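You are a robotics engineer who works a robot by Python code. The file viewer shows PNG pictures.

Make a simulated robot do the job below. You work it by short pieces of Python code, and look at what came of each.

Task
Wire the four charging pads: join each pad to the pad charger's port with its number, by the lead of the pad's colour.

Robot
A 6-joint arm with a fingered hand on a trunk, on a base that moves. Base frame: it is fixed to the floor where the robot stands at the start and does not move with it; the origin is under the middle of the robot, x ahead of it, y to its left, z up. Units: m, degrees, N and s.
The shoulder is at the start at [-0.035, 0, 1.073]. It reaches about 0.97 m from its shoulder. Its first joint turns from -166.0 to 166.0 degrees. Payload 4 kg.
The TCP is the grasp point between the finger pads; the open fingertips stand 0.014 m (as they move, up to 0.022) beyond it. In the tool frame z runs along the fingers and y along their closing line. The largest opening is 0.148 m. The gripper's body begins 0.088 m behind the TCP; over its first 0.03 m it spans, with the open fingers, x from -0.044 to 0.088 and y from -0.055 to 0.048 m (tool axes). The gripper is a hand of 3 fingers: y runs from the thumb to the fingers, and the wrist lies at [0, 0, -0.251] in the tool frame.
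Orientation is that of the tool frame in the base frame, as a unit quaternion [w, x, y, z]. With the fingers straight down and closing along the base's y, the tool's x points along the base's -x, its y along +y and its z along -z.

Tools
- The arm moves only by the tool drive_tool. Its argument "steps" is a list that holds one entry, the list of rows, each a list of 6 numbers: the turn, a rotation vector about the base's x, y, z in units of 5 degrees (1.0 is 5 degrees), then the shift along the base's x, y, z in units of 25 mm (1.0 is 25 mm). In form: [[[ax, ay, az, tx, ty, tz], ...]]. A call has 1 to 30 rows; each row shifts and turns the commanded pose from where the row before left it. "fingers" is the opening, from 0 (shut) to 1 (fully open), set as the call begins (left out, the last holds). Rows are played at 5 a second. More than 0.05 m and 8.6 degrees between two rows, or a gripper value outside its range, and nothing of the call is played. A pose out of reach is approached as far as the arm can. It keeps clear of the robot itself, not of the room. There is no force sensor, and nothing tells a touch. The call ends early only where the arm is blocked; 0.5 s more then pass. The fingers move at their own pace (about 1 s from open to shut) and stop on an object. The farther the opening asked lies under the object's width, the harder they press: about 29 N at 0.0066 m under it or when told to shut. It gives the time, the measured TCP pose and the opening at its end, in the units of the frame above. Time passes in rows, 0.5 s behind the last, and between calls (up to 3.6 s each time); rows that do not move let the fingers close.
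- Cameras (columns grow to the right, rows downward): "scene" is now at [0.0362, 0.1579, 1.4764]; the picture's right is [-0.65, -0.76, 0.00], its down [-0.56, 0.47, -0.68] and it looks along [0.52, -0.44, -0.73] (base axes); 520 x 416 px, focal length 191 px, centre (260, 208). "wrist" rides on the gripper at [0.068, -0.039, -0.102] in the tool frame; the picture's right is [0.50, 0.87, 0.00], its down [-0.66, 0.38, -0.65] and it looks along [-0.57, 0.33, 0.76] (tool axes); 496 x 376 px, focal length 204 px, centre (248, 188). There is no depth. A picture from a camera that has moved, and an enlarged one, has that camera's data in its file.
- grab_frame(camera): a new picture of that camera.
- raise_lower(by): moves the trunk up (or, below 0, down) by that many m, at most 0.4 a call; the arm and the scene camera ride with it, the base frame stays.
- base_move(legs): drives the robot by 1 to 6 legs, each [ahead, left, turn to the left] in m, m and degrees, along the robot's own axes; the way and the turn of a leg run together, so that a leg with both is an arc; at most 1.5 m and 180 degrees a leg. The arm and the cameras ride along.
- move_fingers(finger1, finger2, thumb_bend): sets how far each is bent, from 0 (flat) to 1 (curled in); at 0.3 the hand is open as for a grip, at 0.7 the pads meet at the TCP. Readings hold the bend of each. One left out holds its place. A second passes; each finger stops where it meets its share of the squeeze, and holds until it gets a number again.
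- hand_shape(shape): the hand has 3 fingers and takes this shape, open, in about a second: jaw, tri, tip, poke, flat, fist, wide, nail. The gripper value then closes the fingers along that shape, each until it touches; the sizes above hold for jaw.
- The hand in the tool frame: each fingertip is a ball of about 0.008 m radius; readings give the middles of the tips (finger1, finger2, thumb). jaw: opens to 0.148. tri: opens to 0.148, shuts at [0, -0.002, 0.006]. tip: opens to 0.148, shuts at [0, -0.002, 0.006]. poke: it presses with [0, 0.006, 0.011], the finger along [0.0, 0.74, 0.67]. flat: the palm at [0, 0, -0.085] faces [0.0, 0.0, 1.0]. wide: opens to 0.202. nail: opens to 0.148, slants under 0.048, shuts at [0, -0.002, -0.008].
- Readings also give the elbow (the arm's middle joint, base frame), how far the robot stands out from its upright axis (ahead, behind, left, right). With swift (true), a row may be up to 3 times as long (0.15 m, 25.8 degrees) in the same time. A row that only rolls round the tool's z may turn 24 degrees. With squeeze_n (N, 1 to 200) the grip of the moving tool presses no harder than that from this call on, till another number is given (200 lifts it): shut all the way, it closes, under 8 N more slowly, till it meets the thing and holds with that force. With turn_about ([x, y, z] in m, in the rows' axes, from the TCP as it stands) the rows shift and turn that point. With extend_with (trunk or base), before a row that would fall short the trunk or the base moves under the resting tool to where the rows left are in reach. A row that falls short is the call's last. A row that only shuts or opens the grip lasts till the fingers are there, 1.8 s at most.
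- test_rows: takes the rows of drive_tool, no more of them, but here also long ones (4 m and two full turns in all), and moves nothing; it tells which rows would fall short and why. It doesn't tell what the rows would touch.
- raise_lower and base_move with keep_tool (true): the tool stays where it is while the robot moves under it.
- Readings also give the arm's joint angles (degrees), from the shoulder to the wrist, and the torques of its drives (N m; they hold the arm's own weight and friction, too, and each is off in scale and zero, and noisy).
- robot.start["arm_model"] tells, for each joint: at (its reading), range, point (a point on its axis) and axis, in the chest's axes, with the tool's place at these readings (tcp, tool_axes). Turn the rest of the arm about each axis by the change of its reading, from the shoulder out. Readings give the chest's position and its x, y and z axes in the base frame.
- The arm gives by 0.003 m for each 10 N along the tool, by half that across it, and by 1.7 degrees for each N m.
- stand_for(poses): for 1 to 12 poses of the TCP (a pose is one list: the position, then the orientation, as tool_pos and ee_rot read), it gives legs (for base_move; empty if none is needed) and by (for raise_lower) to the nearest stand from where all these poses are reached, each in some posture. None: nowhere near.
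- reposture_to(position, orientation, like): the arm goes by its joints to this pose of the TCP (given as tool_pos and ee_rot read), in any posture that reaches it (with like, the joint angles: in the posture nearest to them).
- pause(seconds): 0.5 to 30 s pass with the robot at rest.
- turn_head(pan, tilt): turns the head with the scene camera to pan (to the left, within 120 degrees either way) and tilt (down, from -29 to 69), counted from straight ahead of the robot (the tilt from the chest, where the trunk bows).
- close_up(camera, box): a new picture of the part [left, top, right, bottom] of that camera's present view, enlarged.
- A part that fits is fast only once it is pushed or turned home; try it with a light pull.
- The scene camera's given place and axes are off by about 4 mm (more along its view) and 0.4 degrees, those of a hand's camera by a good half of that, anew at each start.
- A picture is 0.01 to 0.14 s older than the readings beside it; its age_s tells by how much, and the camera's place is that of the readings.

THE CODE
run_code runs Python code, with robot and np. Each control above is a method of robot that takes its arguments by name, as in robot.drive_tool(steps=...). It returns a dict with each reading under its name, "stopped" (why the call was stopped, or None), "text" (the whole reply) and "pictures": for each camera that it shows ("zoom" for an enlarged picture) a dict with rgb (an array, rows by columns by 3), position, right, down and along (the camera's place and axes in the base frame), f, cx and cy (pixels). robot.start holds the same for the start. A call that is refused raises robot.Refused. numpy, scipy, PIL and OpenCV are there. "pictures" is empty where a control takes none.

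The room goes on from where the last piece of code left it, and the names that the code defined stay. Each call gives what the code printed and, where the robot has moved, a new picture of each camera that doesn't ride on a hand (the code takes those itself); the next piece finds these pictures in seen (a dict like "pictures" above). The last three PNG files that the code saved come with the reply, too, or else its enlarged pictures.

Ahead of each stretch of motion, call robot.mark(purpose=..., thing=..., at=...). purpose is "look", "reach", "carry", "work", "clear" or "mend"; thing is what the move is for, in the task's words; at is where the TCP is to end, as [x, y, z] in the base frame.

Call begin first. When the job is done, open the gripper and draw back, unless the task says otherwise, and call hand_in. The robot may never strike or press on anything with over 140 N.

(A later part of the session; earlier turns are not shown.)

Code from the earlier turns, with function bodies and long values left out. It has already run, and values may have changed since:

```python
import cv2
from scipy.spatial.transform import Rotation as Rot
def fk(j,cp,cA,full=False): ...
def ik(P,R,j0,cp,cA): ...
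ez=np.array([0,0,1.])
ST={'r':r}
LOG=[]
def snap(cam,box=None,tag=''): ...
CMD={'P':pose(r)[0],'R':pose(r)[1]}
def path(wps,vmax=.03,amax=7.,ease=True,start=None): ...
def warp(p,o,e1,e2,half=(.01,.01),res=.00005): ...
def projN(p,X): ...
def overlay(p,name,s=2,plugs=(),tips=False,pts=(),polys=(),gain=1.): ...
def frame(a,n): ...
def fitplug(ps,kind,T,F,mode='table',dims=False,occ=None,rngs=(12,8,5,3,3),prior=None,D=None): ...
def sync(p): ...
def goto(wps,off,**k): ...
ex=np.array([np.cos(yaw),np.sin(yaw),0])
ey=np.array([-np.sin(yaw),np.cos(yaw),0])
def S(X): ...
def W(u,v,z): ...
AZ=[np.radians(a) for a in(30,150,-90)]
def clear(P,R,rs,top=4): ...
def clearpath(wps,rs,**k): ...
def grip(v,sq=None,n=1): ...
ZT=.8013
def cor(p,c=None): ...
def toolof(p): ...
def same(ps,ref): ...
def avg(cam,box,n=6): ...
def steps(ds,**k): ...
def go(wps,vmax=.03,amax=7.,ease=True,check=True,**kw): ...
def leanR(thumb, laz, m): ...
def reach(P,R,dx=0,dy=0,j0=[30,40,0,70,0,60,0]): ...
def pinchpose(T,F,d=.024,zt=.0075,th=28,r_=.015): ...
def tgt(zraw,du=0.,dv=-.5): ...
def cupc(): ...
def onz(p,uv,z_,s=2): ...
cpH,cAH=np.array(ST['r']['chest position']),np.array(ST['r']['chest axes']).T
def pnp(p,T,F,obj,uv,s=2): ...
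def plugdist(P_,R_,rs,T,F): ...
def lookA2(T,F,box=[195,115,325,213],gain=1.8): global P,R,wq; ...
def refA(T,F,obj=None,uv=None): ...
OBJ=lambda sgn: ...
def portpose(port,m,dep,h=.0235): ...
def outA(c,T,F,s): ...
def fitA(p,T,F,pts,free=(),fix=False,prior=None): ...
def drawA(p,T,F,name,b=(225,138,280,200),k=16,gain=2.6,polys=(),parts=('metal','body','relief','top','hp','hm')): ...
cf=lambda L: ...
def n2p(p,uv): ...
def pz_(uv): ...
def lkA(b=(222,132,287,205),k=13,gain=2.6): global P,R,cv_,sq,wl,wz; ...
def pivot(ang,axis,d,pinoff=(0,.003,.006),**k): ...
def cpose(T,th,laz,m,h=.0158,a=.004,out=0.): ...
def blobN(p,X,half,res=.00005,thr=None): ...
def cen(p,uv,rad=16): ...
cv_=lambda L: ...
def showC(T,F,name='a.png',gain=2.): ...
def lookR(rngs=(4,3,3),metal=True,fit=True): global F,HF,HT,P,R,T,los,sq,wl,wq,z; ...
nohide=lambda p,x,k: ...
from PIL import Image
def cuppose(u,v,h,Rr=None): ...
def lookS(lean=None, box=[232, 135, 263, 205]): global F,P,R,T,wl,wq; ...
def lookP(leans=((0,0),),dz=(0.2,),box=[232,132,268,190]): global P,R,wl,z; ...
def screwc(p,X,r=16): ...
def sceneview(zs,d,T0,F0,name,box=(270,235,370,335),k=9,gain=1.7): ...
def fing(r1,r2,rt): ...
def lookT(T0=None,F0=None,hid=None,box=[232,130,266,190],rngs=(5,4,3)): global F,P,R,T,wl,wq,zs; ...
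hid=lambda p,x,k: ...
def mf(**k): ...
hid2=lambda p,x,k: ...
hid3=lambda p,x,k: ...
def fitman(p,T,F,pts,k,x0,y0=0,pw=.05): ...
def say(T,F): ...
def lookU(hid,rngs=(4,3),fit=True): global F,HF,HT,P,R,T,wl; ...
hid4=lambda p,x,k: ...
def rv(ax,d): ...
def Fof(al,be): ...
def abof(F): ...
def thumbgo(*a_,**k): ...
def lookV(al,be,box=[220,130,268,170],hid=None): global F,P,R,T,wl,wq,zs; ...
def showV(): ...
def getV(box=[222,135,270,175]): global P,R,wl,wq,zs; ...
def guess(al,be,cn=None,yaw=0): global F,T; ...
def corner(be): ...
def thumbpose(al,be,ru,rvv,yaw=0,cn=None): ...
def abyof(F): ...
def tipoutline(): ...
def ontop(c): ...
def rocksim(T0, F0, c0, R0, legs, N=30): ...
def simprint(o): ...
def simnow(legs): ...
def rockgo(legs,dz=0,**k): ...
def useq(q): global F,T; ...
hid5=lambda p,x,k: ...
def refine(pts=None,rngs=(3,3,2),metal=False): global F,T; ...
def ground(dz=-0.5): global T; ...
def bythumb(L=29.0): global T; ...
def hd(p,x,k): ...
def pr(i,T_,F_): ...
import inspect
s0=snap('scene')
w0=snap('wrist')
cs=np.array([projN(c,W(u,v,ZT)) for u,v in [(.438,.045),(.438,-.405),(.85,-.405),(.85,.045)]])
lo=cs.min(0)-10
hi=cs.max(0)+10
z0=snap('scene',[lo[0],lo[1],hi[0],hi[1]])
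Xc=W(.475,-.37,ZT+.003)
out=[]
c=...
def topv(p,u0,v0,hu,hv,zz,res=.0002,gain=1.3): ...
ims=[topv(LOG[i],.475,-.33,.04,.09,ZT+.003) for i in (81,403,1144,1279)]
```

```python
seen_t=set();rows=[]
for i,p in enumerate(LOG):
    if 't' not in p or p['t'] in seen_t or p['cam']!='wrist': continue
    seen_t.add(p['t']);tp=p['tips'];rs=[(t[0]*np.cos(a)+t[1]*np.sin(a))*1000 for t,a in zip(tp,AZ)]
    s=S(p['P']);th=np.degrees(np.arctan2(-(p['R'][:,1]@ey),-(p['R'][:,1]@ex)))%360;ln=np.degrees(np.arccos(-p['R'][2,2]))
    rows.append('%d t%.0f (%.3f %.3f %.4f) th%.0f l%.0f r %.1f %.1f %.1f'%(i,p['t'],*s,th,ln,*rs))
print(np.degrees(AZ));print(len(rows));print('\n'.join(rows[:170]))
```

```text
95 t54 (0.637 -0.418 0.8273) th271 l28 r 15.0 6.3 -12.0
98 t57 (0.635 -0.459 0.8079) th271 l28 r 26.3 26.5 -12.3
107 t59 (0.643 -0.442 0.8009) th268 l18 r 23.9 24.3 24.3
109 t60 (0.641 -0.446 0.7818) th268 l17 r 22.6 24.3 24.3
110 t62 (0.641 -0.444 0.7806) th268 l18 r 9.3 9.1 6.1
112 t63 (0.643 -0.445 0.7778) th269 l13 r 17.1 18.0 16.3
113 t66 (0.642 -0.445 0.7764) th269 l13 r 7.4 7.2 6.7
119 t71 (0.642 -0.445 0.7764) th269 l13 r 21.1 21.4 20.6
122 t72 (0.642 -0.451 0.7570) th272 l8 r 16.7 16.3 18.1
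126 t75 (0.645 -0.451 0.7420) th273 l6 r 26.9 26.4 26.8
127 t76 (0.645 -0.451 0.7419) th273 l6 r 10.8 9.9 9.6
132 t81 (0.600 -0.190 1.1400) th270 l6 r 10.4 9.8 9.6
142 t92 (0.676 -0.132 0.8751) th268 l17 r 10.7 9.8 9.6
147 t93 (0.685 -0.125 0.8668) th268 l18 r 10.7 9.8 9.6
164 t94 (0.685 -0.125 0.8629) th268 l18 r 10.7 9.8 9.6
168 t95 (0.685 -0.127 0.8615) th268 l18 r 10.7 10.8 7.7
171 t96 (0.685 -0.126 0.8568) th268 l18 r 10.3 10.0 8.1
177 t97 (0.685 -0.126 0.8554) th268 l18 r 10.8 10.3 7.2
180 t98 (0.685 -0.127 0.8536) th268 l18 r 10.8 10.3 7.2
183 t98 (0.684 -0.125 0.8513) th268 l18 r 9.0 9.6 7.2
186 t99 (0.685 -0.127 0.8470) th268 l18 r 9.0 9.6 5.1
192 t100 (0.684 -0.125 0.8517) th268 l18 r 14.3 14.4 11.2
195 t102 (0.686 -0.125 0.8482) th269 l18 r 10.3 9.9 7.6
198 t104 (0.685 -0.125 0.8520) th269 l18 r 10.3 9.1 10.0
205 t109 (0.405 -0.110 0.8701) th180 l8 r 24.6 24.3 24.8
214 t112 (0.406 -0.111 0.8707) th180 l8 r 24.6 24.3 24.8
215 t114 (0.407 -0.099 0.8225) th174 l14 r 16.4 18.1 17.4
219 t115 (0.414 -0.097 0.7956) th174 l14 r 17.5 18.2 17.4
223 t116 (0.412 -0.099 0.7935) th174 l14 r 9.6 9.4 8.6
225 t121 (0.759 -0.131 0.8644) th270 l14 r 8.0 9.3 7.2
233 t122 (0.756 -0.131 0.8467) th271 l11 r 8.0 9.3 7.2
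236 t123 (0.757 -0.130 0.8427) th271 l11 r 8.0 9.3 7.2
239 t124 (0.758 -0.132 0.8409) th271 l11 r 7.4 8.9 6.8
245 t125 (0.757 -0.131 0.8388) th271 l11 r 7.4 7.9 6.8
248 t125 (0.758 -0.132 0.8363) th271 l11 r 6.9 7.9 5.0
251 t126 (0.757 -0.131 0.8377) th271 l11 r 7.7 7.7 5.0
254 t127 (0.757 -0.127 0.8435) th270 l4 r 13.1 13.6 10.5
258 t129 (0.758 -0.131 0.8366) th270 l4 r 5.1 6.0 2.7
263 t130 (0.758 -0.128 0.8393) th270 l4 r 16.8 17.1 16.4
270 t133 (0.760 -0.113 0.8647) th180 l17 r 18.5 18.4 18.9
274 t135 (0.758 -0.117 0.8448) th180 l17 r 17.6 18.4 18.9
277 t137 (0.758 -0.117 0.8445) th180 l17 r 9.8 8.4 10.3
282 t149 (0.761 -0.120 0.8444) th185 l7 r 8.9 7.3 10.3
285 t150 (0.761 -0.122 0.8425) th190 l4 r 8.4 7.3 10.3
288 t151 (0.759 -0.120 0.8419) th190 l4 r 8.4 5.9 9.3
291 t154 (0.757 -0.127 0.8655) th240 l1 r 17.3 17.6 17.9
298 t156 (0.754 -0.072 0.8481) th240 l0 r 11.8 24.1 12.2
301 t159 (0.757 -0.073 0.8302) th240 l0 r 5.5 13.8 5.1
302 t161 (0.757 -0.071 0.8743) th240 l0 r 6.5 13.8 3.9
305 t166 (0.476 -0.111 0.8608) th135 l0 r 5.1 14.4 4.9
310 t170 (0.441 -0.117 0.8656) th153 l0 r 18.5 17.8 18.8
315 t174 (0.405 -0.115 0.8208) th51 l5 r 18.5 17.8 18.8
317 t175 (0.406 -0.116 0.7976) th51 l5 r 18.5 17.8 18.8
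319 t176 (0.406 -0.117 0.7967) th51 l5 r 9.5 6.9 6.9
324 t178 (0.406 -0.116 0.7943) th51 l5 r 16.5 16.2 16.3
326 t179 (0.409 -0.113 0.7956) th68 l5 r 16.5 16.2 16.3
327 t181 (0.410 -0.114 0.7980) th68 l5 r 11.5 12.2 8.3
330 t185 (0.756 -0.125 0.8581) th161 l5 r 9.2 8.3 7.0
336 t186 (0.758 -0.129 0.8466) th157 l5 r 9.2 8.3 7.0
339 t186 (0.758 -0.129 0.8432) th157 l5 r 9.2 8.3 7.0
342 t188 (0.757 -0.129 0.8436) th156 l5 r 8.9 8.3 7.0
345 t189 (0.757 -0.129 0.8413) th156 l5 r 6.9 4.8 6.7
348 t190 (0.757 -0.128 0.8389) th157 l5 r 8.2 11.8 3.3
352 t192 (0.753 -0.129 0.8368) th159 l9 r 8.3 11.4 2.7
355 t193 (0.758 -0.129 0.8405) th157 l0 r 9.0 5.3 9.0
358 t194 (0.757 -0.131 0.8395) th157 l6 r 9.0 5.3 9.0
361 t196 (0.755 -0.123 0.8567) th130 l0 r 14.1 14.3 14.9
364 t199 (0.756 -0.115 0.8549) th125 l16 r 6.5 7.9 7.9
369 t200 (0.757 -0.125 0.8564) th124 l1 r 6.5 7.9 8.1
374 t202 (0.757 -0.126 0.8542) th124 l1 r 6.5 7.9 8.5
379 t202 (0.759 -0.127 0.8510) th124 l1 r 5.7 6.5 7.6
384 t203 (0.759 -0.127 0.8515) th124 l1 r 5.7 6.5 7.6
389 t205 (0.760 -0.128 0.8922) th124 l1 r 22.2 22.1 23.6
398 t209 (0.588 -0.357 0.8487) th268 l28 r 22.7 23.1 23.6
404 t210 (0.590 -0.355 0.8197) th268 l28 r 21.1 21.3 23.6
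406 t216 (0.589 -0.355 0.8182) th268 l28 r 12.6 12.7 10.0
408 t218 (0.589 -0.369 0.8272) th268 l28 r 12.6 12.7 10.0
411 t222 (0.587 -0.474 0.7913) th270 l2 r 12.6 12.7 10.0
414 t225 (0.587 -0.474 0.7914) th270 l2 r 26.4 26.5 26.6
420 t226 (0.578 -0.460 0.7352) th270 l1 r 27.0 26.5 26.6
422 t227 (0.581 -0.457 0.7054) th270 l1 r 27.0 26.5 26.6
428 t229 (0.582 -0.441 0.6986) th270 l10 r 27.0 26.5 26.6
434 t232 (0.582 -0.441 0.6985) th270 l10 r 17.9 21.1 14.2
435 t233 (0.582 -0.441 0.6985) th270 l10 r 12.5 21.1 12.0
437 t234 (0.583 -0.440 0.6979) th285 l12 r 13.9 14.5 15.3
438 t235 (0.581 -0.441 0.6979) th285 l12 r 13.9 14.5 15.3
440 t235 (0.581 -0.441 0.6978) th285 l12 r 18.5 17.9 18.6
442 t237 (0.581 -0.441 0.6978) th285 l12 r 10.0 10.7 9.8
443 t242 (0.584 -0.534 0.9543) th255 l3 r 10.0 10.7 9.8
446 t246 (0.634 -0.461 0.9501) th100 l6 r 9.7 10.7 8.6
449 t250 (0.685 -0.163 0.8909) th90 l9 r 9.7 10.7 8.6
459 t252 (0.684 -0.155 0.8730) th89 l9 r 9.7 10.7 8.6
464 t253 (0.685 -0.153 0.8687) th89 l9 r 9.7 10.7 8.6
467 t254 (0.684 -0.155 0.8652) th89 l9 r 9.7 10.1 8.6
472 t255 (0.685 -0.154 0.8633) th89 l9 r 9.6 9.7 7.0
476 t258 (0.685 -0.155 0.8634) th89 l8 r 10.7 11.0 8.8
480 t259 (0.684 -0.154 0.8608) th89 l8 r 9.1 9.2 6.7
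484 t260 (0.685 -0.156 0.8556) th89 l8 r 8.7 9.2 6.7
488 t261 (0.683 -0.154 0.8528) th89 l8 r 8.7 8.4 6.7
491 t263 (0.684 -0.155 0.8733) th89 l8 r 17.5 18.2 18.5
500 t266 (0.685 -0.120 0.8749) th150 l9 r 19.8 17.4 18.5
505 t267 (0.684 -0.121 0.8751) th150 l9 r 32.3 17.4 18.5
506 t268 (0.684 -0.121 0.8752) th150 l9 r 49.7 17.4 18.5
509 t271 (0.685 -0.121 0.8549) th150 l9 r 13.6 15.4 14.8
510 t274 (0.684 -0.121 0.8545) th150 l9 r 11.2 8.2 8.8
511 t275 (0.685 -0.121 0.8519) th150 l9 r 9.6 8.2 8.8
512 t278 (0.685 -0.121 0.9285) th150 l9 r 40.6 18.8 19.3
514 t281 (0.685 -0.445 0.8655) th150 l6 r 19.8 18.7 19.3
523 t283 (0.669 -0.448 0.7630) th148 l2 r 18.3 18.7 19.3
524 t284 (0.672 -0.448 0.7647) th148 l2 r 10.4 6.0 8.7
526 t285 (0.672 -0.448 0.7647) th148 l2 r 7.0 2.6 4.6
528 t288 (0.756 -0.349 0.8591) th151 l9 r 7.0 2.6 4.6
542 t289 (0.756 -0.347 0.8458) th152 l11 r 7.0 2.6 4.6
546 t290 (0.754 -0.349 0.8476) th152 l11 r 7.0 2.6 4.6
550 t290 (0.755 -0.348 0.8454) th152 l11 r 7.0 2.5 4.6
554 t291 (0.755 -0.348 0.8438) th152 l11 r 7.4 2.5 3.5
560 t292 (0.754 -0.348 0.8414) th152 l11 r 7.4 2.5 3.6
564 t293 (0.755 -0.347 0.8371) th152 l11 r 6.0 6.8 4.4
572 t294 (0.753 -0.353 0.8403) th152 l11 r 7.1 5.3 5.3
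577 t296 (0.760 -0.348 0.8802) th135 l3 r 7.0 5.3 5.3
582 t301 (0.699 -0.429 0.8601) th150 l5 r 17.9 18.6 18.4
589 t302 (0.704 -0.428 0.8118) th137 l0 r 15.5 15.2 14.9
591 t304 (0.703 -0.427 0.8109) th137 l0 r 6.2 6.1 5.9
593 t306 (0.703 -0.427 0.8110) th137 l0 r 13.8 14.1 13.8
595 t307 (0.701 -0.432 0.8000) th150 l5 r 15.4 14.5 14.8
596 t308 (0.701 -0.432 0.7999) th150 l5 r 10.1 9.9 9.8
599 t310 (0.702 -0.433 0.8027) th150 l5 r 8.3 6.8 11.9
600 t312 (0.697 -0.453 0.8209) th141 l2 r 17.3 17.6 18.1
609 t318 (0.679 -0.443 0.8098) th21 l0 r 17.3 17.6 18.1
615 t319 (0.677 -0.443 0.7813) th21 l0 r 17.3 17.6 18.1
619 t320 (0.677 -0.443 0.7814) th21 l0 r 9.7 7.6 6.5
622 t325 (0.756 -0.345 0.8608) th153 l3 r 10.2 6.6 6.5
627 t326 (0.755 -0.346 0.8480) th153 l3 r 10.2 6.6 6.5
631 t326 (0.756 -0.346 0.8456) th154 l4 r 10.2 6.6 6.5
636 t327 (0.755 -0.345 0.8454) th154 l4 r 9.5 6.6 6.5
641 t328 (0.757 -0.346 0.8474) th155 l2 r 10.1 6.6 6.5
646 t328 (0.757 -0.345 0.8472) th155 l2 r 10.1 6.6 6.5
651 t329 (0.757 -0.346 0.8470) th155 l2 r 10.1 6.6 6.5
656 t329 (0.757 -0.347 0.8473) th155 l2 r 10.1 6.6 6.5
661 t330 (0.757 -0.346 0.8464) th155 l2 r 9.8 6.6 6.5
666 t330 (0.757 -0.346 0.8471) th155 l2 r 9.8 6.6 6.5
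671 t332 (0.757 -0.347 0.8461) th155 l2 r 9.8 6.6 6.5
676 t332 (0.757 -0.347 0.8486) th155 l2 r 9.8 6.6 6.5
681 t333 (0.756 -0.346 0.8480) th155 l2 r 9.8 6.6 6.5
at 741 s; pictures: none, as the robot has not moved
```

```python
print('\n'.join(rows[170:]))
```

```text
8.3
942 t487 (0.757 -0.346 0.8460) th156 l9 r 8.8 7.5 8.3
947 t487 (0.757 -0.346 0.8461) th156 l9 r 8.8 7.5 8.3
952 t488 (0.757 -0.346 0.8464) th156 l9 r 8.8 7.5 8.3
957 t488 (0.757 -0.346 0.8464) th156 l9 r 8.8 7.5 8.3
962 t489 (0.757 -0.346 0.8459) th156 l9 r 8.8 7.5 8.3
967 t489 (0.756 -0.346 0.8470) th156 l9 r 8.8 7.5 8.3
972 t490 (0.756 -0.346 0.8470) th156 l9 r 8.8 7.5 8.3
977 t490 (0.756 -0.346 0.8470) th156 l9 r 8.8 7.5 8.3
982 t490 (0.757 -0.346 0.8455) th156 l9 r 8.8 7.5 8.3
987 t491 (0.757 -0.345 0.8432) th156 l9 r 8.8 7.5 8.3
992 t491 (0.757 -0.348 0.8431) th156 l9 r 8.8 7.5 7.0
997 t493 (0.756 -0.346 0.8383) th156 l9 r 17.4 7.1 7.7
1004 t495 (0.756 -0.345 0.8386) th156 l9 r 17.5 11.4 12.1
1008 t496 (0.757 -0.345 0.8483) th151 l1 r 17.5 11.4 12.1
1012 t497 (0.757 -0.346 0.8472) th151 l2 r 9.9 8.9 9.7
1017 t498 (0.757 -0.346 0.8507) th159 l1 r 10.8 8.9 9.7
1027 t500 (0.758 -0.346 0.8507) th159 l1 r 14.2 9.9 4.3
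1031 t502 (0.750 -0.344 0.8474) th135 l13 r 15.5 9.9 3.1
1036 t503 (0.749 -0.343 0.8456) th133 l12 r 15.5 9.9 3.1
1041 t503 (0.750 -0.342 0.8466) th133 l12 r 15.5 9.9 3.1
1046 t504 (0.750 -0.342 0.8469) th133 l12 r 15.5 9.9 3.1
1051 t505 (0.748 -0.343 0.8450) th133 l12 r 15.5 9.9 3.1
1056 t506 (0.750 -0.343 0.8481) th134 l10 r 15.5 9.9 3.1
1061 t506 (0.753 -0.343 0.8471) th134 l10 r 15.5 9.9 3.1
1066 t507 (0.751 -0.342 0.8443) th133 l10 r 15.5 9.9 3.1
1071 t508 (0.749 -0.342 0.8428) th129 l13 r 15.5 10.7 3.1
1076 t509 (0.750 -0.342 0.8371) th129 l13 r 16.0 10.7 1.4
1081 t510 (0.749 -0.343 0.8395) th129 l13 r 18.0 16.0 10.2
1090 t513 (0.757 -0.343 0.8551) th150 l2 r 19.1 16.7 14.3
1094 t520 (0.758 -0.341 0.8538) th150 l2 r 10.8 12.2 11.0
1098 t520 (0.757 -0.341 0.8540) th150 l2 r 9.2 8.3 9.7
1102 t522 (0.757 -0.345 0.8536) th150 l2 r 9.2 7.0 9.2
1106 t526 (0.757 -0.347 0.8527) th150 l2 r 9.2 7.0 9.2
1110 t532 (0.757 -0.345 0.8505) th150 l3 r 9.2 7.0 9.2
1115 t532 (0.757 -0.345 0.8467) th150 l3 r 9.2 7.0 9.2
1119 t533 (0.757 -0.345 0.8465) th150 l3 r 9.2 7.0 9.2
1125 t535 (0.745 -0.341 0.9805) th150 l6 r 26.6 25.6 27.1
1133 t537 (0.741 -0.402 0.8529) th141 l8 r 16.8 17.7 17.5
1136 t540 (0.747 -0.402 0.8193) th141 l3 r 10.7 6.0 6.3
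1138 t542 (0.657 -0.447 0.8122) th165 l3 r 9.3 6.2 5.8
1145 t548 (0.657 -0.447 0.8121) th165 l3 r 18.5 18.1 17.8
1151 t549 (0.643 -0.449 0.7756) th140 l15 r 18.5 18.1 17.8
1154 t550 (0.639 -0.443 0.7531) th141 l15 r 18.5 18.1 17.8
1157 t552 (0.639 -0.443 0.7533) th141 l15 r 12.8 6.3 10.8
1160 t554 (0.634 -0.444 0.7481) th149 l9 r 17.5 15.8 17.7
1163 t556 (0.635 -0.444 0.7514) th149 l9 r 7.0 10.5 9.3
1166 t562 (0.642 -0.450 0.7736) th255 l14 r 17.7 16.8 17.4
1169 t563 (0.645 -0.442 0.7491) th254 l12 r 17.7 16.8 17.4
1172 t566 (0.648 -0.444 0.7473) th254 l12 r 9.9 8.3 9.2
1175 t572 (0.754 -0.337 0.8537) th149 l10 r 10.0 8.3 9.2
1181 t573 (0.757 -0.343 0.8467) th150 l7 r 10.0 8.3 9.2
1186 t574 (0.756 -0.344 0.8478) th150 l7 r 10.0 8.3 9.2
1191 t574 (0.756 -0.343 0.8477) th150 l7 r 10.0 8.3 9.2
1196 t575 (0.755 -0.343 0.8450) th150 l7 r 10.0 7.7 9.2
1201 t575 (0.755 -0.343 0.8450) th150 l7 r 10.0 7.7 9.2
1206 t576 (0.756 -0.343 0.8435) th150 l7 r 10.0 7.7 9.2
1211 t576 (0.756 -0.343 0.8435) th150 l7 r 10.0 7.7 9.2
1216 t577 (0.755 -0.344 0.8434) th150 l7 r 10.0 7.7 9.2
1221 t579 (0.755 -0.344 0.8437) th150 l7 r 14.5 13.6 14.1
1225 t581 (0.758 -0.341 0.8553) th150 l0 r 14.5 13.6 14.1
1229 t583 (0.757 -0.342 0.8555) th150 l0 r 8.9 6.2 10.2
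1233 t585 (0.757 -0.344 0.8530) th150 l0 r 8.9 6.0 9.5
1237 t586 (0.759 -0.344 0.8483) th150 l0 r 8.9 6.0 9.5
1241 t586 (0.758 -0.345 0.8481) th150 l0 r 8.9 6.0 9.5
1245 t589 (0.757 -0.344 0.8471) th150 l0 r 23.0 23.7 23.2
1250 t592 (0.758 -0.342 0.8587) th245 l0 r 23.0 23.7 23.2
1253 t594 (0.727 -0.357 0.9587) th245 l0 r 23.0 22.7 23.2
1260 t596 (0.539 -0.364 0.8461) th275 l28 r 23.0 22.7 23.2
1263 t598 (0.538 -0.361 0.8211) th274 l28 r 20.5 20.9 21.2
1264 t604 (0.539 -0.365 0.8171) th274 l28 r 13.5 9.8 9.5
1267 t608 (0.551 -0.395 0.8289) th270 l28 r 12.9 8.3 9.5
1268 t611 (0.574 -0.460 0.7472) th270 l30 r 14.1 8.3 9.5
1271 t614 (0.574 -0.460 0.7472) th270 l30 r 26.5 28.2 26.7
1273 t616 (0.593 -0.452 0.7388) th275 l5 r 26.5 28.2 26.7
1274 t620 (0.591 -0.451 0.7073) th275 l5 r 10.6 11.6 10.8
1275 t622 (0.591 -0.451 0.7073) th275 l5 r 24.2 23.9 23.0
1276 t625 (0.588 -0.454 0.7112) th273 l4 r 10.0 10.2 6.7
1278 t632 (0.626 -0.472 1.1095) th100 l0 r 8.3 10.2 6.7
1280 t640 (0.685 -0.202 0.8902) th86 l7 r 8.3 9.9 5.8
1285 t641 (0.684 -0.195 0.8710) th88 l8 r 8.3 10.5 5.2
1289 t642 (0.684 -0.196 0.8688) th88 l8 r 8.3 10.5 5.2
1293 t644 (0.685 -0.194 0.8656) th88 l8 r 8.3 10.5 5.2
1298 t645 (0.684 -0.194 0.8661) th88 l8 r 8.3 10.5 5.8
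1303 t646 (0.683 -0.194 0.8649) th88 l8 r 8.3 10.3 5.2
1308 t648 (0.684 -0.194 0.8629) th88 l8 r 8.3 10.3 5.2
1313 t650 (0.684 -0.194 0.8606) th88 l6 r 9.5 10.3 5.2
1317 t652 (0.684 -0.196 0.8607) th88 l6 r 17.9 18.5 18.8
1318 t653 (0.685 -0.203 0.8776) th90 l5 r 17.9 18.5 18.1
1322 t656 (0.685 -0.203 0.8778) th90 l5 r 7.8 8.4 7.6
1326 t659 (0.686 -0.199 0.8737) th90 l5 r 7.8 8.4 7.6
1330 t661 (0.683 -0.199 0.8669) th90 l5 r 5.7 9.6 7.3
1334 t664 (0.685 -0.201 0.8650) th90 l5 r 23.3 22.5 22.6
1337 t666 (0.664 -0.217 0.9634) th100 l0 r 23.3 22.5 22.6
1338 t670 (0.633 -0.456 0.8504) th150 l6 r 17.5 18.0 16.5
1343 t672 (0.663 -0.455 0.7571) th124 l11 r 17.5 18.0 16.5
1346 t673 (0.662 -0.451 0.7286) th124 l11 r 17.5 18.0 16.5
1349 t675 (0.662 -0.451 0.7289) th124 l11 r 11.2 8.0 8.9
1352 t684 (0.757 -0.016 0.8887) th329 l8 r 12.3 7.5 8.9
1358 t686 (0.764 -0.005 0.8476) th333 l8 r 12.3 7.5 8.9
1362 t688 (0.747 -0.037 0.8460) th333 l8 r 12.3 7.5 8.9
1368 t689 (0.759 -0.011 0.8495) th333 l9 r 12.3 6.9 8.9
1376 t690 (0.759 -0.014 0.8458) th333 l9 r 12.3 6.9 8.9
1380 t691 (0.756 -0.018 0.8457) th333 l8 r 12.3 6.9 8.9
1384 t692 (0.752 -0.024 0.8466) th333 l8 r 12.3 6.9 8.9
1388 t693 (0.757 -0.014 0.8478) th333 l8 r 12.3 6.9 8.9
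1392 t694 (0.760 -0.013 0.8454) th333 l8 r 12.3 6.9 8.9
1396 t694 (0.758 -0.013 0.8464) th333 l8 r 12.3 6.9 8.9
1400 t695 (0.759 -0.014 0.8442) th333 l8 r 12.3 6.9 8.9
1404 t695 (0.759 -0.013 0.8440) th333 l8 r 12.3 6.9 8.9
1408 t696 (0.759 -0.013 0.8424) th333 l8 r 12.3 6.9 8.9
1412 t696 (0.759 -0.013 0.8419) th333 l9 r 12.3 6.9 7.3
1416 t698 (0.759 -0.013 0.8419) th333 l9 r 13.3 13.7 14.2
1421 t700 (0.758 -0.017 0.8443) th331 l0 r 12.4 13.7 12.9
1424 t701 (0.759 -0.018 0.8554) th331 l0 r 12.4 13.7 12.9
1427 t703 (0.758 -0.018 0.8570) th331 l0 r 10.5 11.1 2.1
1433 t704 (0.764 -0.020 0.8574) th331 l0 r 8.2 9.5 2.1
1437 t705 (0.760 -0.020 0.8583) th331 l0 r 8.2 9.5 2.1
1441 t706 (0.759 -0.020 0.8560) th331 l0 r 13.6 15.6 10.5
1450 t707 (0.759 -0.021 0.8558) th331 l0 r 13.6 6.7 10.5
1454 t708 (0.760 -0.019 0.8543) th331 l0 r 13.6 5.4 10.5
1459 t710 (0.760 -0.019 0.8543) th331 l0 r 12.8 7.1 6.2
1464 t710 (0.761 -0.019 0.8541) th331 l0 r 15.4 11.3 5.1
1469 t711 (0.761 -0.019 0.8541) th331 l0 r 15.4 12.5 3.7
1475 t712 (0.760 -0.020 0.8573) th331 l0 r 11.2 16.3 7.3
1483 t713 (0.763 -0.019 0.8540) th331 l0 r 13.1 13.4 15.6
1488 t714 (0.762 -0.019 0.8517) th331 l0 r 13.1 13.4 15.2
1496 t716 (0.758 -0.016 0.8537) th331 l8 r 13.1 13.4 12.4
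1501 t719 (0.747 -0.012 0.8527) th330 l25 r 13.1 13.4 12.8
1506 t721 (0.742 -0.011 0.8532) th314 l25 r 13.1 13.4 11.4
1512 t723 (0.752 -0.017 0.8519) th314 l24 r 13.1 13.4 11.8
1516 t726 (0.743 -0.007 0.8529) th311 l29 r 13.1 13.0 13.3
1520 t730 (0.743 -0.006 0.8524) th311 l29 r 13.1 13.0 13.3
1527 t731 (0.749 -0.005 0.8499) th313 l32 r 13.1 13.0 14.3
1532 t733 (0.753 -0.007 0.8517) th313 l22 r 13.1 13.0 13.0
1536 t734 (0.751 -0.007 0.8486) th313 l22 r 13.1 13.0 13.8
1540 t736 (0.751 -0.004 0.8517) th312 l16 r 13.1 13.0 13.8
1544 t737 (0.753 -0.005 0.8500) th312 l17 r 13.1 13.0 13.1
1548 t738 (0.751 -0.006 0.8475) th312 l16 r 13.1 13.0 12.0
1552 t738 (0.752 -0.006 0.8452) th312 l16 r 13.1 13.0 13.6
1556 t739 (0.751 -0.007 0.8457) th312 l17 r 13.1 13.0 12.2
1560 t741 (0.745 -0.012 0.9192) th315 l0 r 13.1 13.0 12.2
at 741 s; pictures: none, as the robot has not moved
```

```python
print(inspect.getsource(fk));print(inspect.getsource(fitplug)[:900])
c=cor(s0);u_=projN(c,W(.4705,-.003,ZT+.004));zA=avg('scene',[u_[0]-15,u_[1]-12,u_[0]+15,u_[1]+12],6)
TA=W(.4705,.016,ZT+.00375);FA=frame(ey,ez)
Image.fromarray(np.vstack([topv(zA,.47,-.005,.025,.045,ZT+.0075,.0001),topv(LOG[3],.47,-.005,.025,.045,ZT+.0075,.0001)])).save('a.png')
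try:
    TA,FA,_=fitplug([zA],'A',TA,FA,prior=lambda T,F:np.r_[(T[2]-ZT-.00375)/.00002,F[2,2]/.001,F[2,0]/.001])
    print(S(TA),np.degrees(np.arctan2(FA[:,2]@ey,FA[:,2]@ex)))
except Exception as e: print('ERR',e)
overlay(zA,'b.png',2,plugs=[('A',TA,FA)],gain=1.3)
print(cpH,cAH,ST['r']['chest position'])
```

```text
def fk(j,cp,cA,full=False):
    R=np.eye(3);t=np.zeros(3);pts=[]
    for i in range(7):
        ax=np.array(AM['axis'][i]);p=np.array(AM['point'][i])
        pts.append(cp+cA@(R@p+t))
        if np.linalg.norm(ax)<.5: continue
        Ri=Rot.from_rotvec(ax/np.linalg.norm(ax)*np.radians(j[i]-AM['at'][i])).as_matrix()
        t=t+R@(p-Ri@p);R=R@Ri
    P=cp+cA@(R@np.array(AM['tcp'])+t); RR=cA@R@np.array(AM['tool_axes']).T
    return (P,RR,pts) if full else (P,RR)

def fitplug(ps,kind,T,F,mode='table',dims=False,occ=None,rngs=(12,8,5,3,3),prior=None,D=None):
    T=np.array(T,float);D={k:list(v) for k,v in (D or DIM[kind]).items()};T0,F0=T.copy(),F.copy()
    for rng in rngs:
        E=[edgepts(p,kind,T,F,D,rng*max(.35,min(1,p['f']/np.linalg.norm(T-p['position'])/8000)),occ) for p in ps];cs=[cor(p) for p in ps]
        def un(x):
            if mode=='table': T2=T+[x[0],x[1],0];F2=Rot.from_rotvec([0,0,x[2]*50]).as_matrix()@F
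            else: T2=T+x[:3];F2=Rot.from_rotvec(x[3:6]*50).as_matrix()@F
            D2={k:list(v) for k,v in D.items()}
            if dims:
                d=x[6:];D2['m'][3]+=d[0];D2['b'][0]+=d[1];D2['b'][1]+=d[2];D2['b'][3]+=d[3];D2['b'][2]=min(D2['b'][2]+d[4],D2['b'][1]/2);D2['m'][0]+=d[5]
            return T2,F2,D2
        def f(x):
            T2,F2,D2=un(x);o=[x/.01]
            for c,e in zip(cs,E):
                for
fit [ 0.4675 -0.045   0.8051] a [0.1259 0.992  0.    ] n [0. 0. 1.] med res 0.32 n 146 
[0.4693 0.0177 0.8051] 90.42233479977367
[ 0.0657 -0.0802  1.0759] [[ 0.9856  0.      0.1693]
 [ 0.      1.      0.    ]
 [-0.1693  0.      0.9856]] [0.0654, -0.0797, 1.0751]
at 741 s; pictures: a.png, b.png
```

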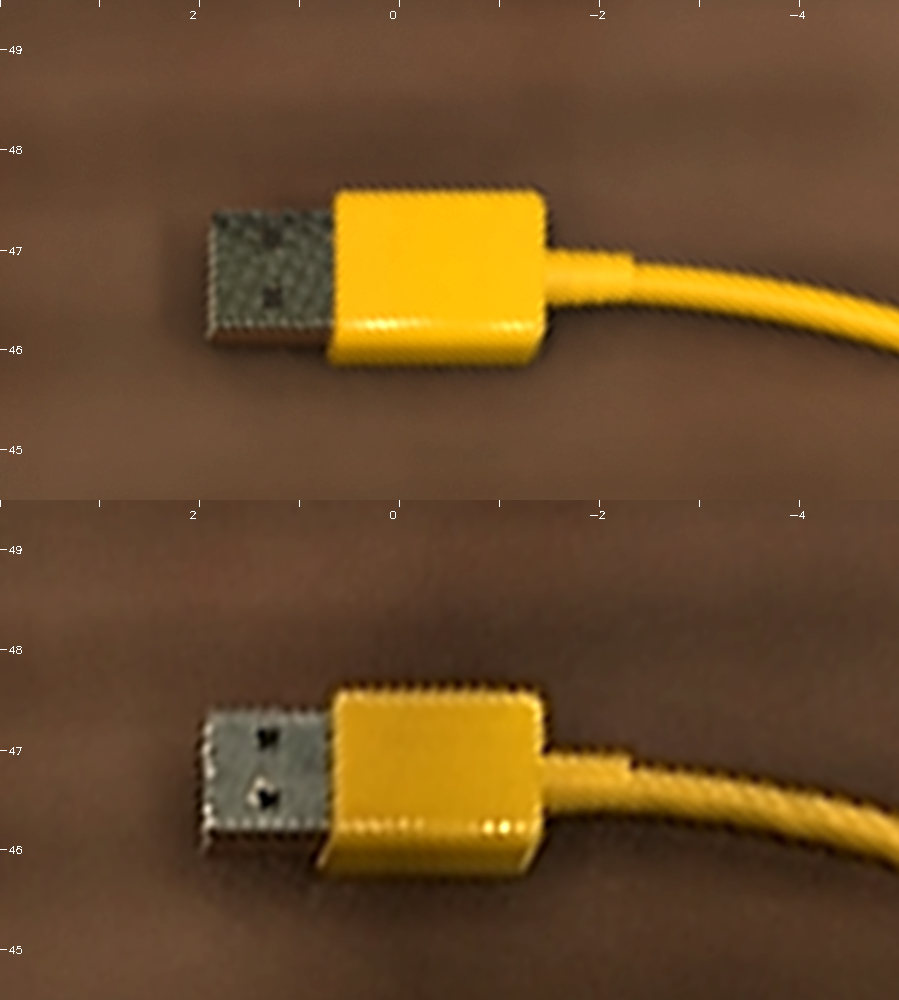

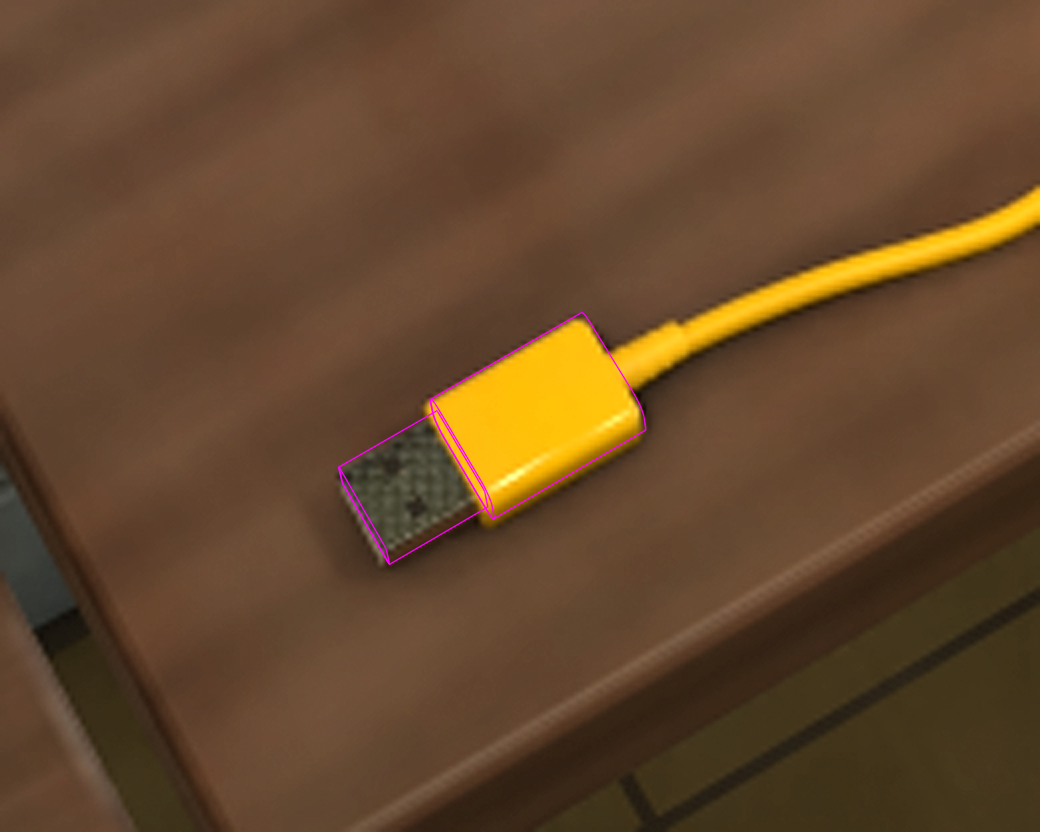

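```python
def segd(p1,p2,q1,q2):
    t=np.linspace(0,1,80)[:,None];A=p1+(p2-p1)*t;B=q1+(q2-q1)*t;return np.linalg.norm(A[:,None]-B[None],axis=2).min()
def losarm(P_,R_,X,j0):
    j,e=ik(P_,R_,j0,cpH,cAH);_,_,pts=fk(j,cpH,cAH,True);c=np.array(s0['position'])
    wr=P_-R_[:,2]*.251
    return j.round(0).tolist(),round(e,3),'upper %.3f fore %.3f'%(segd(c,X,pts[1],pts[3]),segd(c,X,pts[3],wr)),pts[3].round(2)
Xh=W(.49,-.45,.77)
print('now',losarm(CMD['P'],CMD['R'],W(.47,-.2,.8),[3,41,0,64,0,65,-130]))
for i in (205,305): print(i,losarm(LOG[i]['P'],LOG[i]['R'],W(.47,-.37,.8),[3,10,0,110,0,65,0]))
for nm,T_,F_,j7 in (('th90',TA,FA,80),('th270',TA-FA[:,2]*.049,frame(-FA[:,2],ez),-90)):
    P_,R_=pinchpose(T_,F_,d=.0245)
    for dv in (0,-.07,-.11):
        print(nm,dv,S(P_+ey*dv).round(4),losarm(P_+ey*dv,R_,Xh,[0,10,0,110,0,60,j7]),clear(P_+ey*dv,R_,[.0145,.0145,.012],2))
P_,R_=cpose(W(.49,-.45,.75),60,270,11);print(reach(P_,R_,j0=[-40,20,0,100,0,60,60]),clear(P_,R_,[.0176]*3))
```

```text
now ([3.0, 41.0, 0.0, 65.0, 0.0, 65.0, -130.0], np.float64(0.0), 'upper 0.022 fore 0.156', array([ 0.41, -0.09,  1.28]))
205 ([16.0, 9.0, 0.0, 136.0, 3.0, 33.0, -10.0], np.float64(0.0), 'upper 0.053 fore 0.090', array([ 0.25, -0.11,  1.41]))
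305 ([15.0, 13.0, 0.0, 130.0, 6.0, 27.0, 33.0], np.float64(0.0), 'upper 0.042 fore 0.109', array([ 0.27, -0.11,  1.4 ]))
th90 0 [ 0.4694 -0.003   0.8176] ([16.0, 24.0, 0.0, 131.0, 59.0, 36.0, 26.0], np.float64(0.0), 'upper 0.007 fore 0.115', array([ 0.33, -0.13,  1.36])) [(np.float64(0.3), 'tip0', 'shelf'), (np.float64(0.3), 'tip1', 'shelf')]
th90 -0.07 [ 0.4694 -0.073   0.8176] ([26.0, 26.0, 0.0, 128.0, 52.0, 40.0, 24.0], np.float64(0.0), 'upper 0.024 fore 0.108', array([ 0.32, -0.17,  1.36])) [(np.float64(0.3), 'tip0', 'shelf'), (np.float64(0.3), 'tip1', 'shelf')]
th90 -0.11 [ 0.4694 -0.113   0.8176] ([32.0, 27.0, 0.0, 125.0, 48.0, 43.0, 23.0], np.float64(0.0), 'upper 0.032 fore 0.102', array([ 0.32, -0.19,  1.35])) [(np.float64(0.3), 'tip0', 'shelf'), (np.float64(0.3), 'tip1', 'shelf')]
th270 0 [ 0.4695 -0.0106  0.8176] ([-18.0, 27.0, 0.0, 124.0, -45.0, 42.0, -25.0], np.float64(0.0), 'upper 0.055 fore 0.124', array([ 0.34, -0.02,  1.35])) [(np.float64(0.3), 'tip0', 'shelf'), (np.float64(0.3), 'tip1', 'shelf')]
th270 -0.07 [ 0.4695 -0.0806  0.8176] ([-8.0, 25.0, 0.0, 129.0, -52.0, 37.0, -27.0], np.float64(0.0), 'upper 0.034 fore 0.120', array([ 0.34, -0.05,  1.36])) [(np.float64(0.3), 'tip0', 'shelf'), (np.float64(0.3), 'tip1', 'shelf')]
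th270 -0.11 [ 0.4695 -0.1206  0.8176] ([-2.0, 24.0, 0.0, 131.0, -56.0, 34.0, -28.0], np.float64(0.0), 'upper 0.023 fore 0.120', array([ 0.33, -0.07,  1.36])) [(np.float64(0.3), 'tip0', 'shelf'), (np.float64(0.3), 'tip1', 'shelf')]
([56.0, 49.0, 0.0, 86.0, 20.0, 50.0, 57.0], np.float64(0.0)) [(np.float64(8.5), 'l2', 'shelf'), (np.float64(10.0), 'dj2', 'shelf'), (np.float64(12.8), 'mj2', 'shelf'), (np.float64(16.0), 'cap2', 'shelf')]
at 741 s; pictures: none, as the robot has not moved
```

```python
Pp,Rp=pinchpose(TA,FA,d=.0245)
wps=[(W(.67,-.008,.925),leanR(245,270,3)),(W(.55,-.004,.90),leanR(160,270,16)),(Pp+ez*.028,Rp)]
print(clearpath(wps,[.0206]*3,vmax=.03,amax=7.3))
rows_,_,_=path(wps,.03,7.3);print(len(rows_),robot.test_rows(steps=[rows_[:30].tolist()])['text'])
robot.mark(purpose='reach',thing='yellow lead (USB-A plug)',at=Pp.round(4).tolist())
r=go(wps,vmax=.03,amax=7.3,fingers=.17)
for i in range(2): snap('wrist');LOG.pop()
wl=snap('wrist');u_=projN(cor(wl),TA-FA[:,2]*.018);print(u_)
wq=avg('wrist',[u_[0]-53,u_[1]-40,u_[0]+53,u_[1]+40.3],4);same([wq],wl)
overlay(wq,'a.png',2,plugs=[('A',TA,FA)],tips=True,gain=1.3);overlay(wl,'b.png',2,gain=1.2)
```

```text
[(np.float64(26.2), 'tip0', 'shelf', 32), (np.float64(28.8), 'tip1', 'shelf', 31), (np.float64(34.0), 'tip1', 'shelf', 30)]
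32 every row is in reach
fingertips at the last pose, as now bent (base frame): [[0.488, -0.072, 0.845], [0.464, -0.072, 0.844], [0.475, -0.055, 0.853]]
rows 32 t 748.0 pos [ 0.4646 -0.0676  0.8438] err mm [-0.3 -2.1 -1.8] deg [-0.17  0.2  -0.16] j [16.3, 20.2, 0.0, 130.6, 54.0, 38.2, 32.7] tq [0.87, -13.91, 0.06, -3.62, 0.1, 0.26, -0.07] bend [0.63, 0.63, 0.64] tips [[0.0169, 0.0103, 0.0068], [-0.0186, 0.0091, 0.0061], [0.0008, -0.0197, 0.0066]]
[262.5938 155.8328]
at 748 s; pictures: scene, a.png, b.png
```

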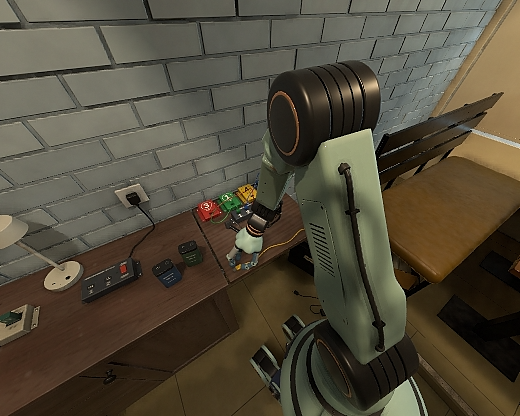

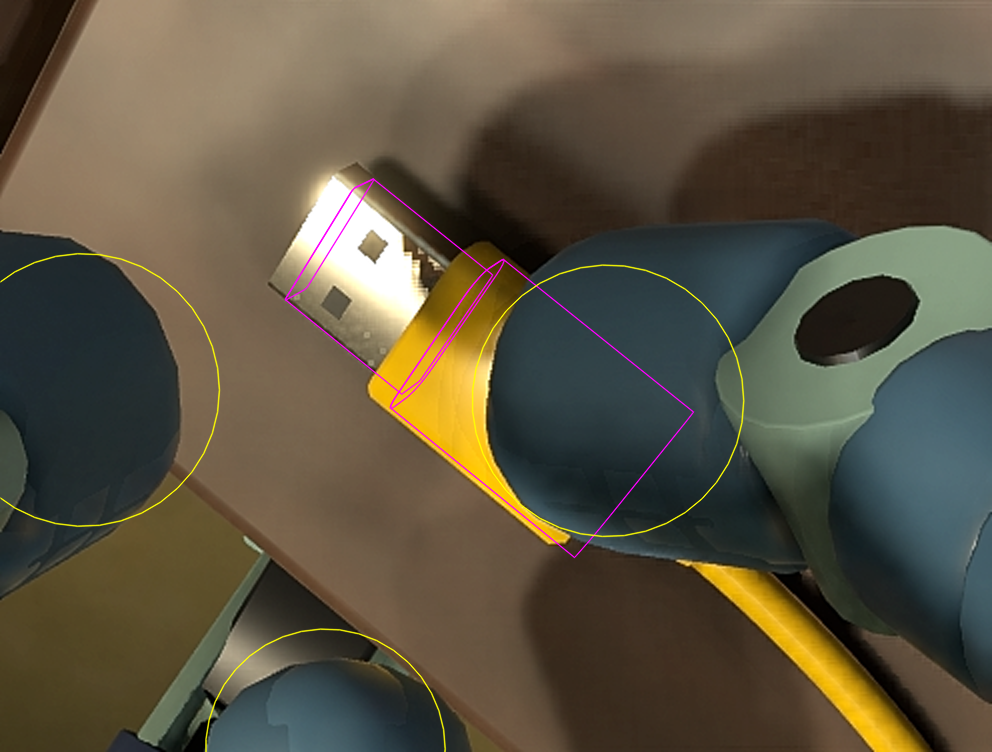

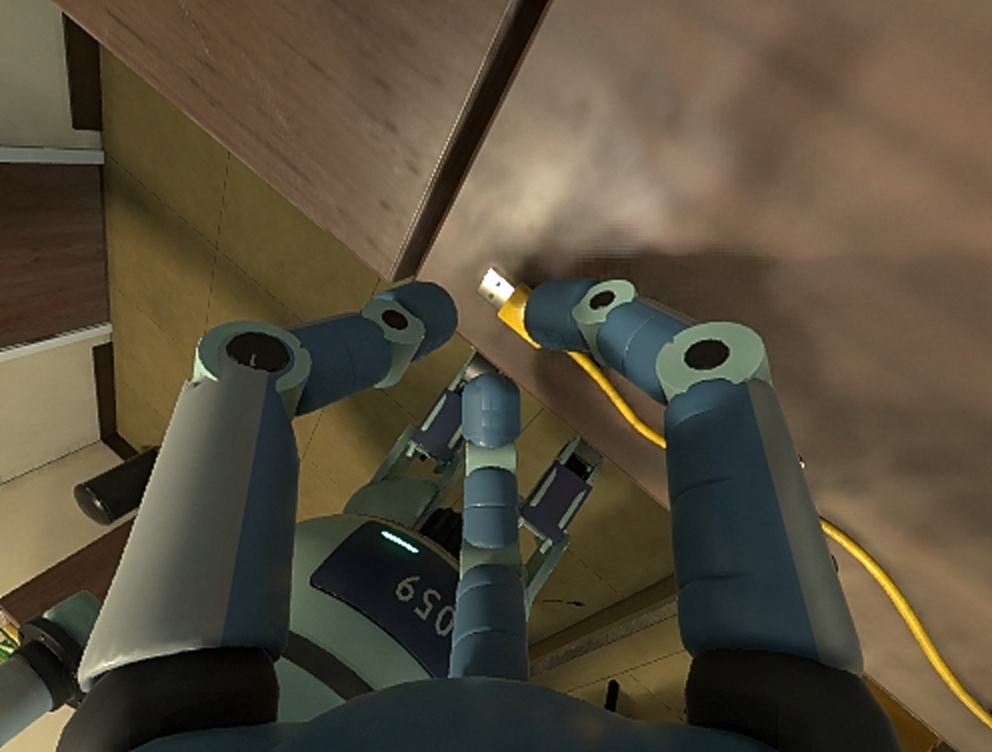

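```python
c=cor(wq)
X1=onz(wq,(336,176),ZT+.00595);X2=onz(wq,(269,283),ZT+.00595);print(S(X1),S(X2),np.linalg.norm(X1-X2))
TA=(X1+X2)/2;TA[2]=ZT+.00375;print(S(TA))
overlay(wq,'a.png',2,plugs=[('A',TA,FA)],gain=1.3)
off=sync(wl);print(off[0]*1000)
s1=snap('scene');u_=projN(cor(s1),W(.74,-.17,.86));sY=avg('scene',[u_[0]-40,u_[1]-32,u_[0]+40,u_[1]+32],6);overlay(sY,'b.png',2,gain=1.5)
```

```text
[0.4751 0.0195 0.8073] [0.4638 0.0196 0.8073] 0.011302954948942805
[0.4694 0.0196 0.8051]
[0.0077 1.7896 0.8496]
at 748 s; pictures: a.png, b.png
```

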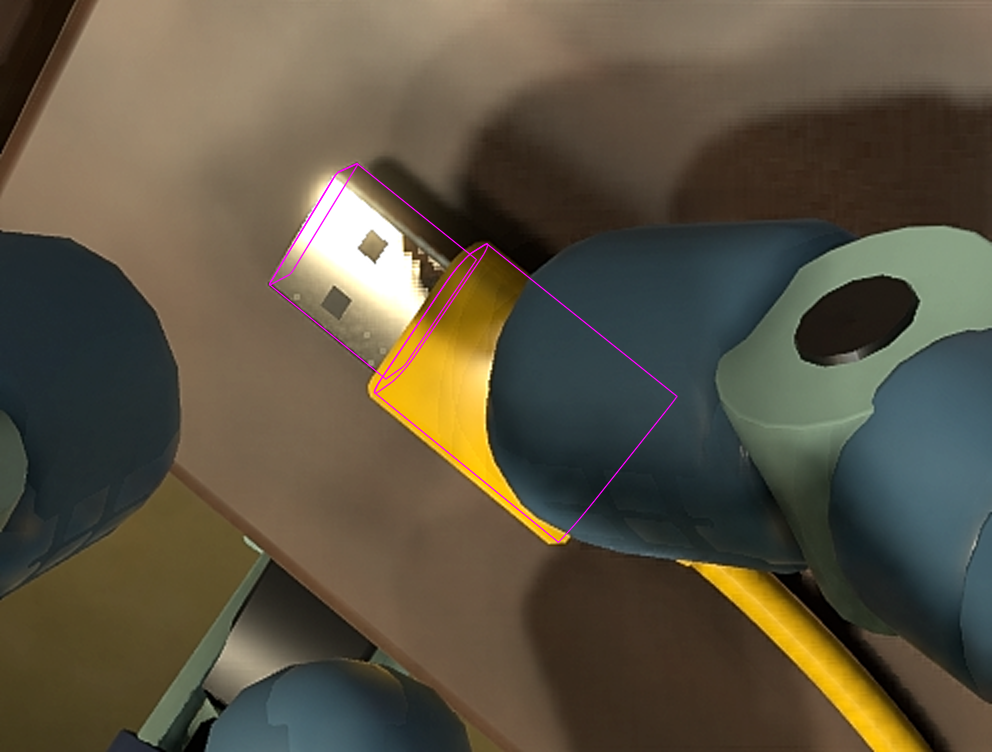

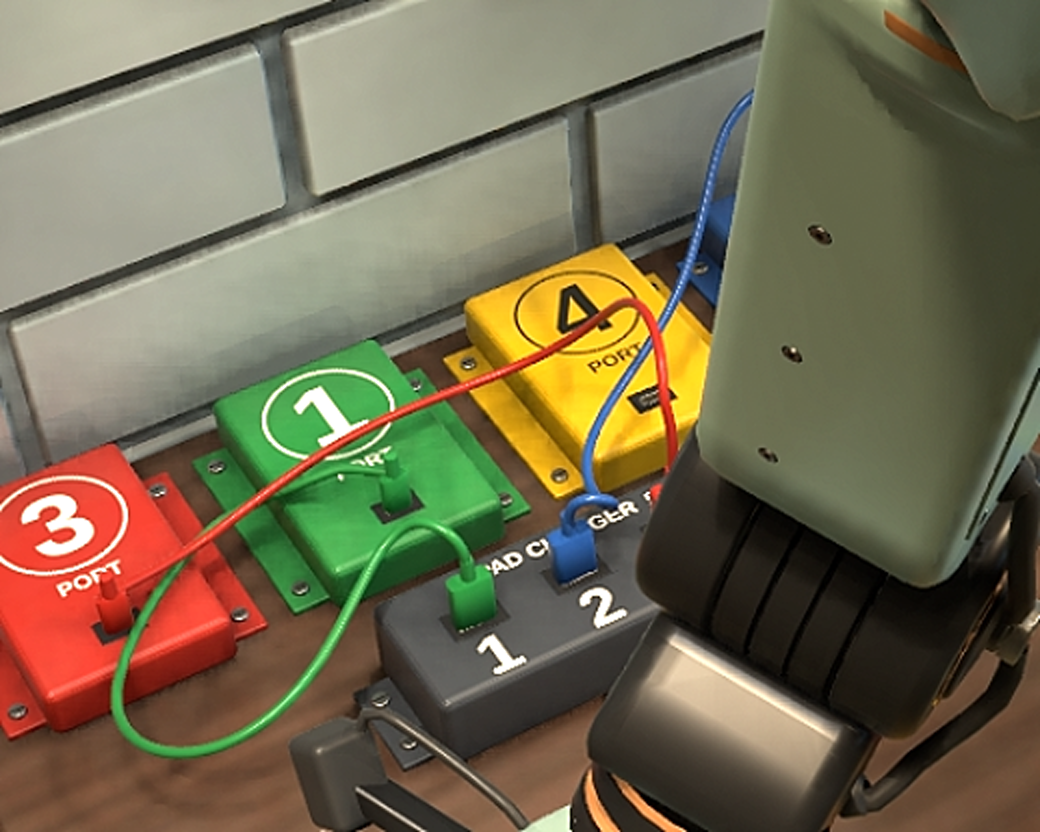

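```python
Pp,Rp=pinchpose(TA,FA,d=.0235)
r=goto([(Pp+ez*.003,Rp)],off,vmax=.008)
wl=snap('wrist');P,R=toolof(wl);d_=Pp-P;print(S(d_)*1000)
if np.linalg.norm(d_)<.006:
    steps([d_*[1,1,1]],fingers=.13);r=grip(.06,8,4)
    wq=avg('wrist',[205,125,311,205.3],3);overlay(wq,'a.png',2,plugs=[('A',TA,FA)],gain=1.3);print(S(toolof(wq)[0]),S(Pp))
```

```text
rows 4 t 749.3 pos [ 0.468  -0.0633  0.8207] err mm [ 2.6 -2.4 -0.8] deg [-0.05  0.25 -0.2 ] j [15.7, 24.1, 0.0, 130.3, 58.9, 36.2, 27.3] tq [1.78, -14.38, 0.07, -3.58, 0.24, 0.31, -0.07] bend [0.63, 0.63, 0.64] tips [[0.0169, 0.0103, 0.0068], [-0.0186, 0.0091, 0.0061], [0.0008, -0.0197, 0.0066]]
[-0.8084  1.045  -1.6458]
None t 749.9 [0.4664, -0.0628, 0.8186] tq [1.31, -14.34, 0.16, -3.08, 0.13, 0.42, 0.01] tips [[0.0136, 0.0074, 0.0051], [-0.0131, 0.0072, 0.0046], [-0.0001, -0.015, 0.0044]]
None t 755.6 pos [0.4658, -0.0628, 0.8191] width 0.0151 bend [0.69, 0.69, 0.67] tips [[0.0122, 0.0038, 0.0042], [-0.0129, 0.0032, 0.0038], [0.0002, -0.0062, 0.0017]] tq [1.21, -14.75, 0.12, -3.14, 0.17, 0.37, -0.04]
[0.4695 0.0005 0.8189] [ 0.4696 -0.0001  0.8176]
at 756 s; pictures: scene, a.png
```

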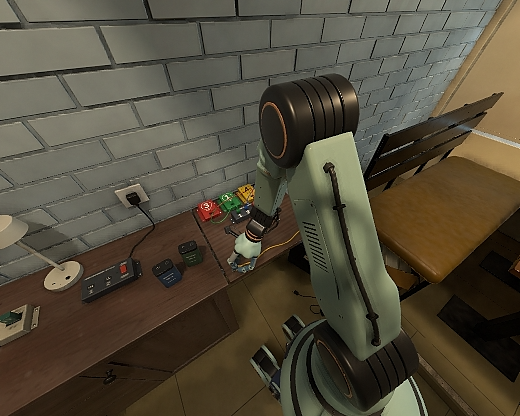

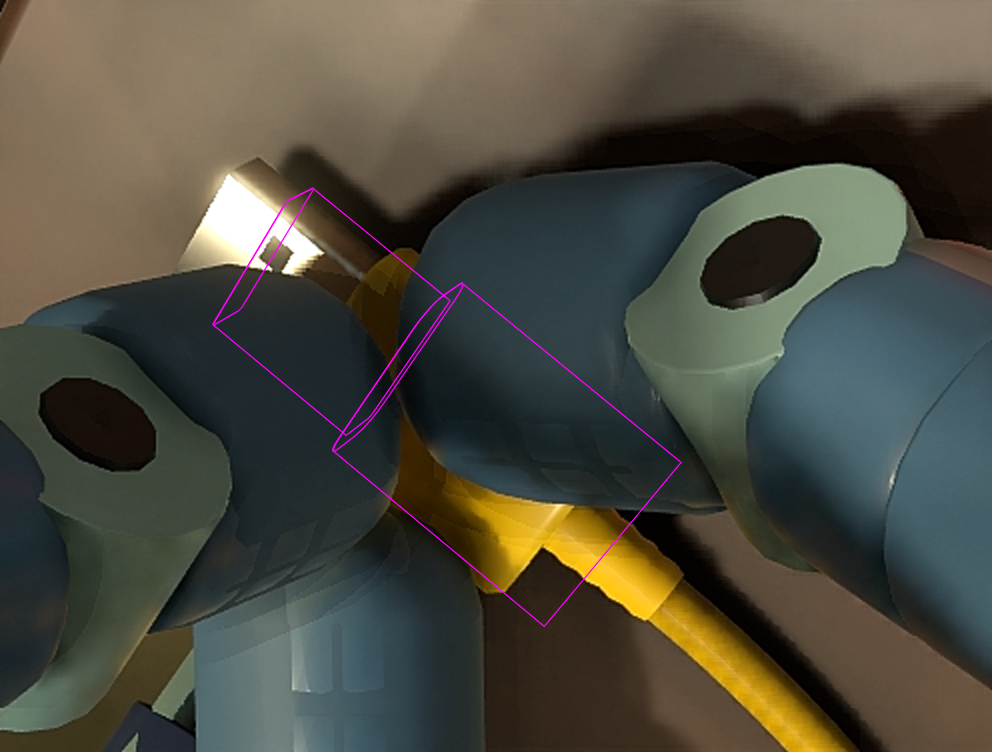

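```python
P0s,R0s=CMD['P'].copy(),CMD['R'].copy()
Rz=lambda a:Rot.from_rotvec(ez*np.radians(a)).as_matrix()
robot.mark(purpose='work',thing='yellow lead (slide its USB-C end over the shelf edge)',at=(P0s+ex*.012-ey*.113+ez*.002).round(4).tolist())
r=go([(P0s+ex*.001-ey*.008+ez*.0015,Rz(1)@R0s),(P0s+ex*.007-ey*.06+ez*.002,Rz(5)@R0s)],vmax=.012)
s1=snap('scene');u_=projN(cor(s1),W(.48,-.22,.8));z1=avg('scene',[u_[0]-55,u_[1]-44,u_[0]+55,u_[1]+44],3);overlay(z1,'b.png',2,gain=1.3)
wl=snap('wrist');overlay(wl,'c.png',2,gain=1.3)
Image.fromarray(topv(z1,.49,-.2,.07,.245,ZT+.002,.0005)).save('a.png')
```

```text
rows 6 t 757.4 pos [ 0.465  -0.1222  0.8211] err mm [ 1.3 -2.  -0.7] deg [-0.23  0.25 -0.47] j [23.6, 26.3, 0.0, 125.2, 48.5, 41.8, 25.7] tq [1.4, -15.64, 0.45, -3.94, 0.05, 0.34, 0.01] bend [0.69, 0.69, 0.67] tips [[0.0122, 0.0038, 0.0042], [-0.0129, 0.0032, 0.0038], [0.0002, -0.0062, 0.0017]]
at 758 s; pictures: scene, b.png, c.png, a.png
```

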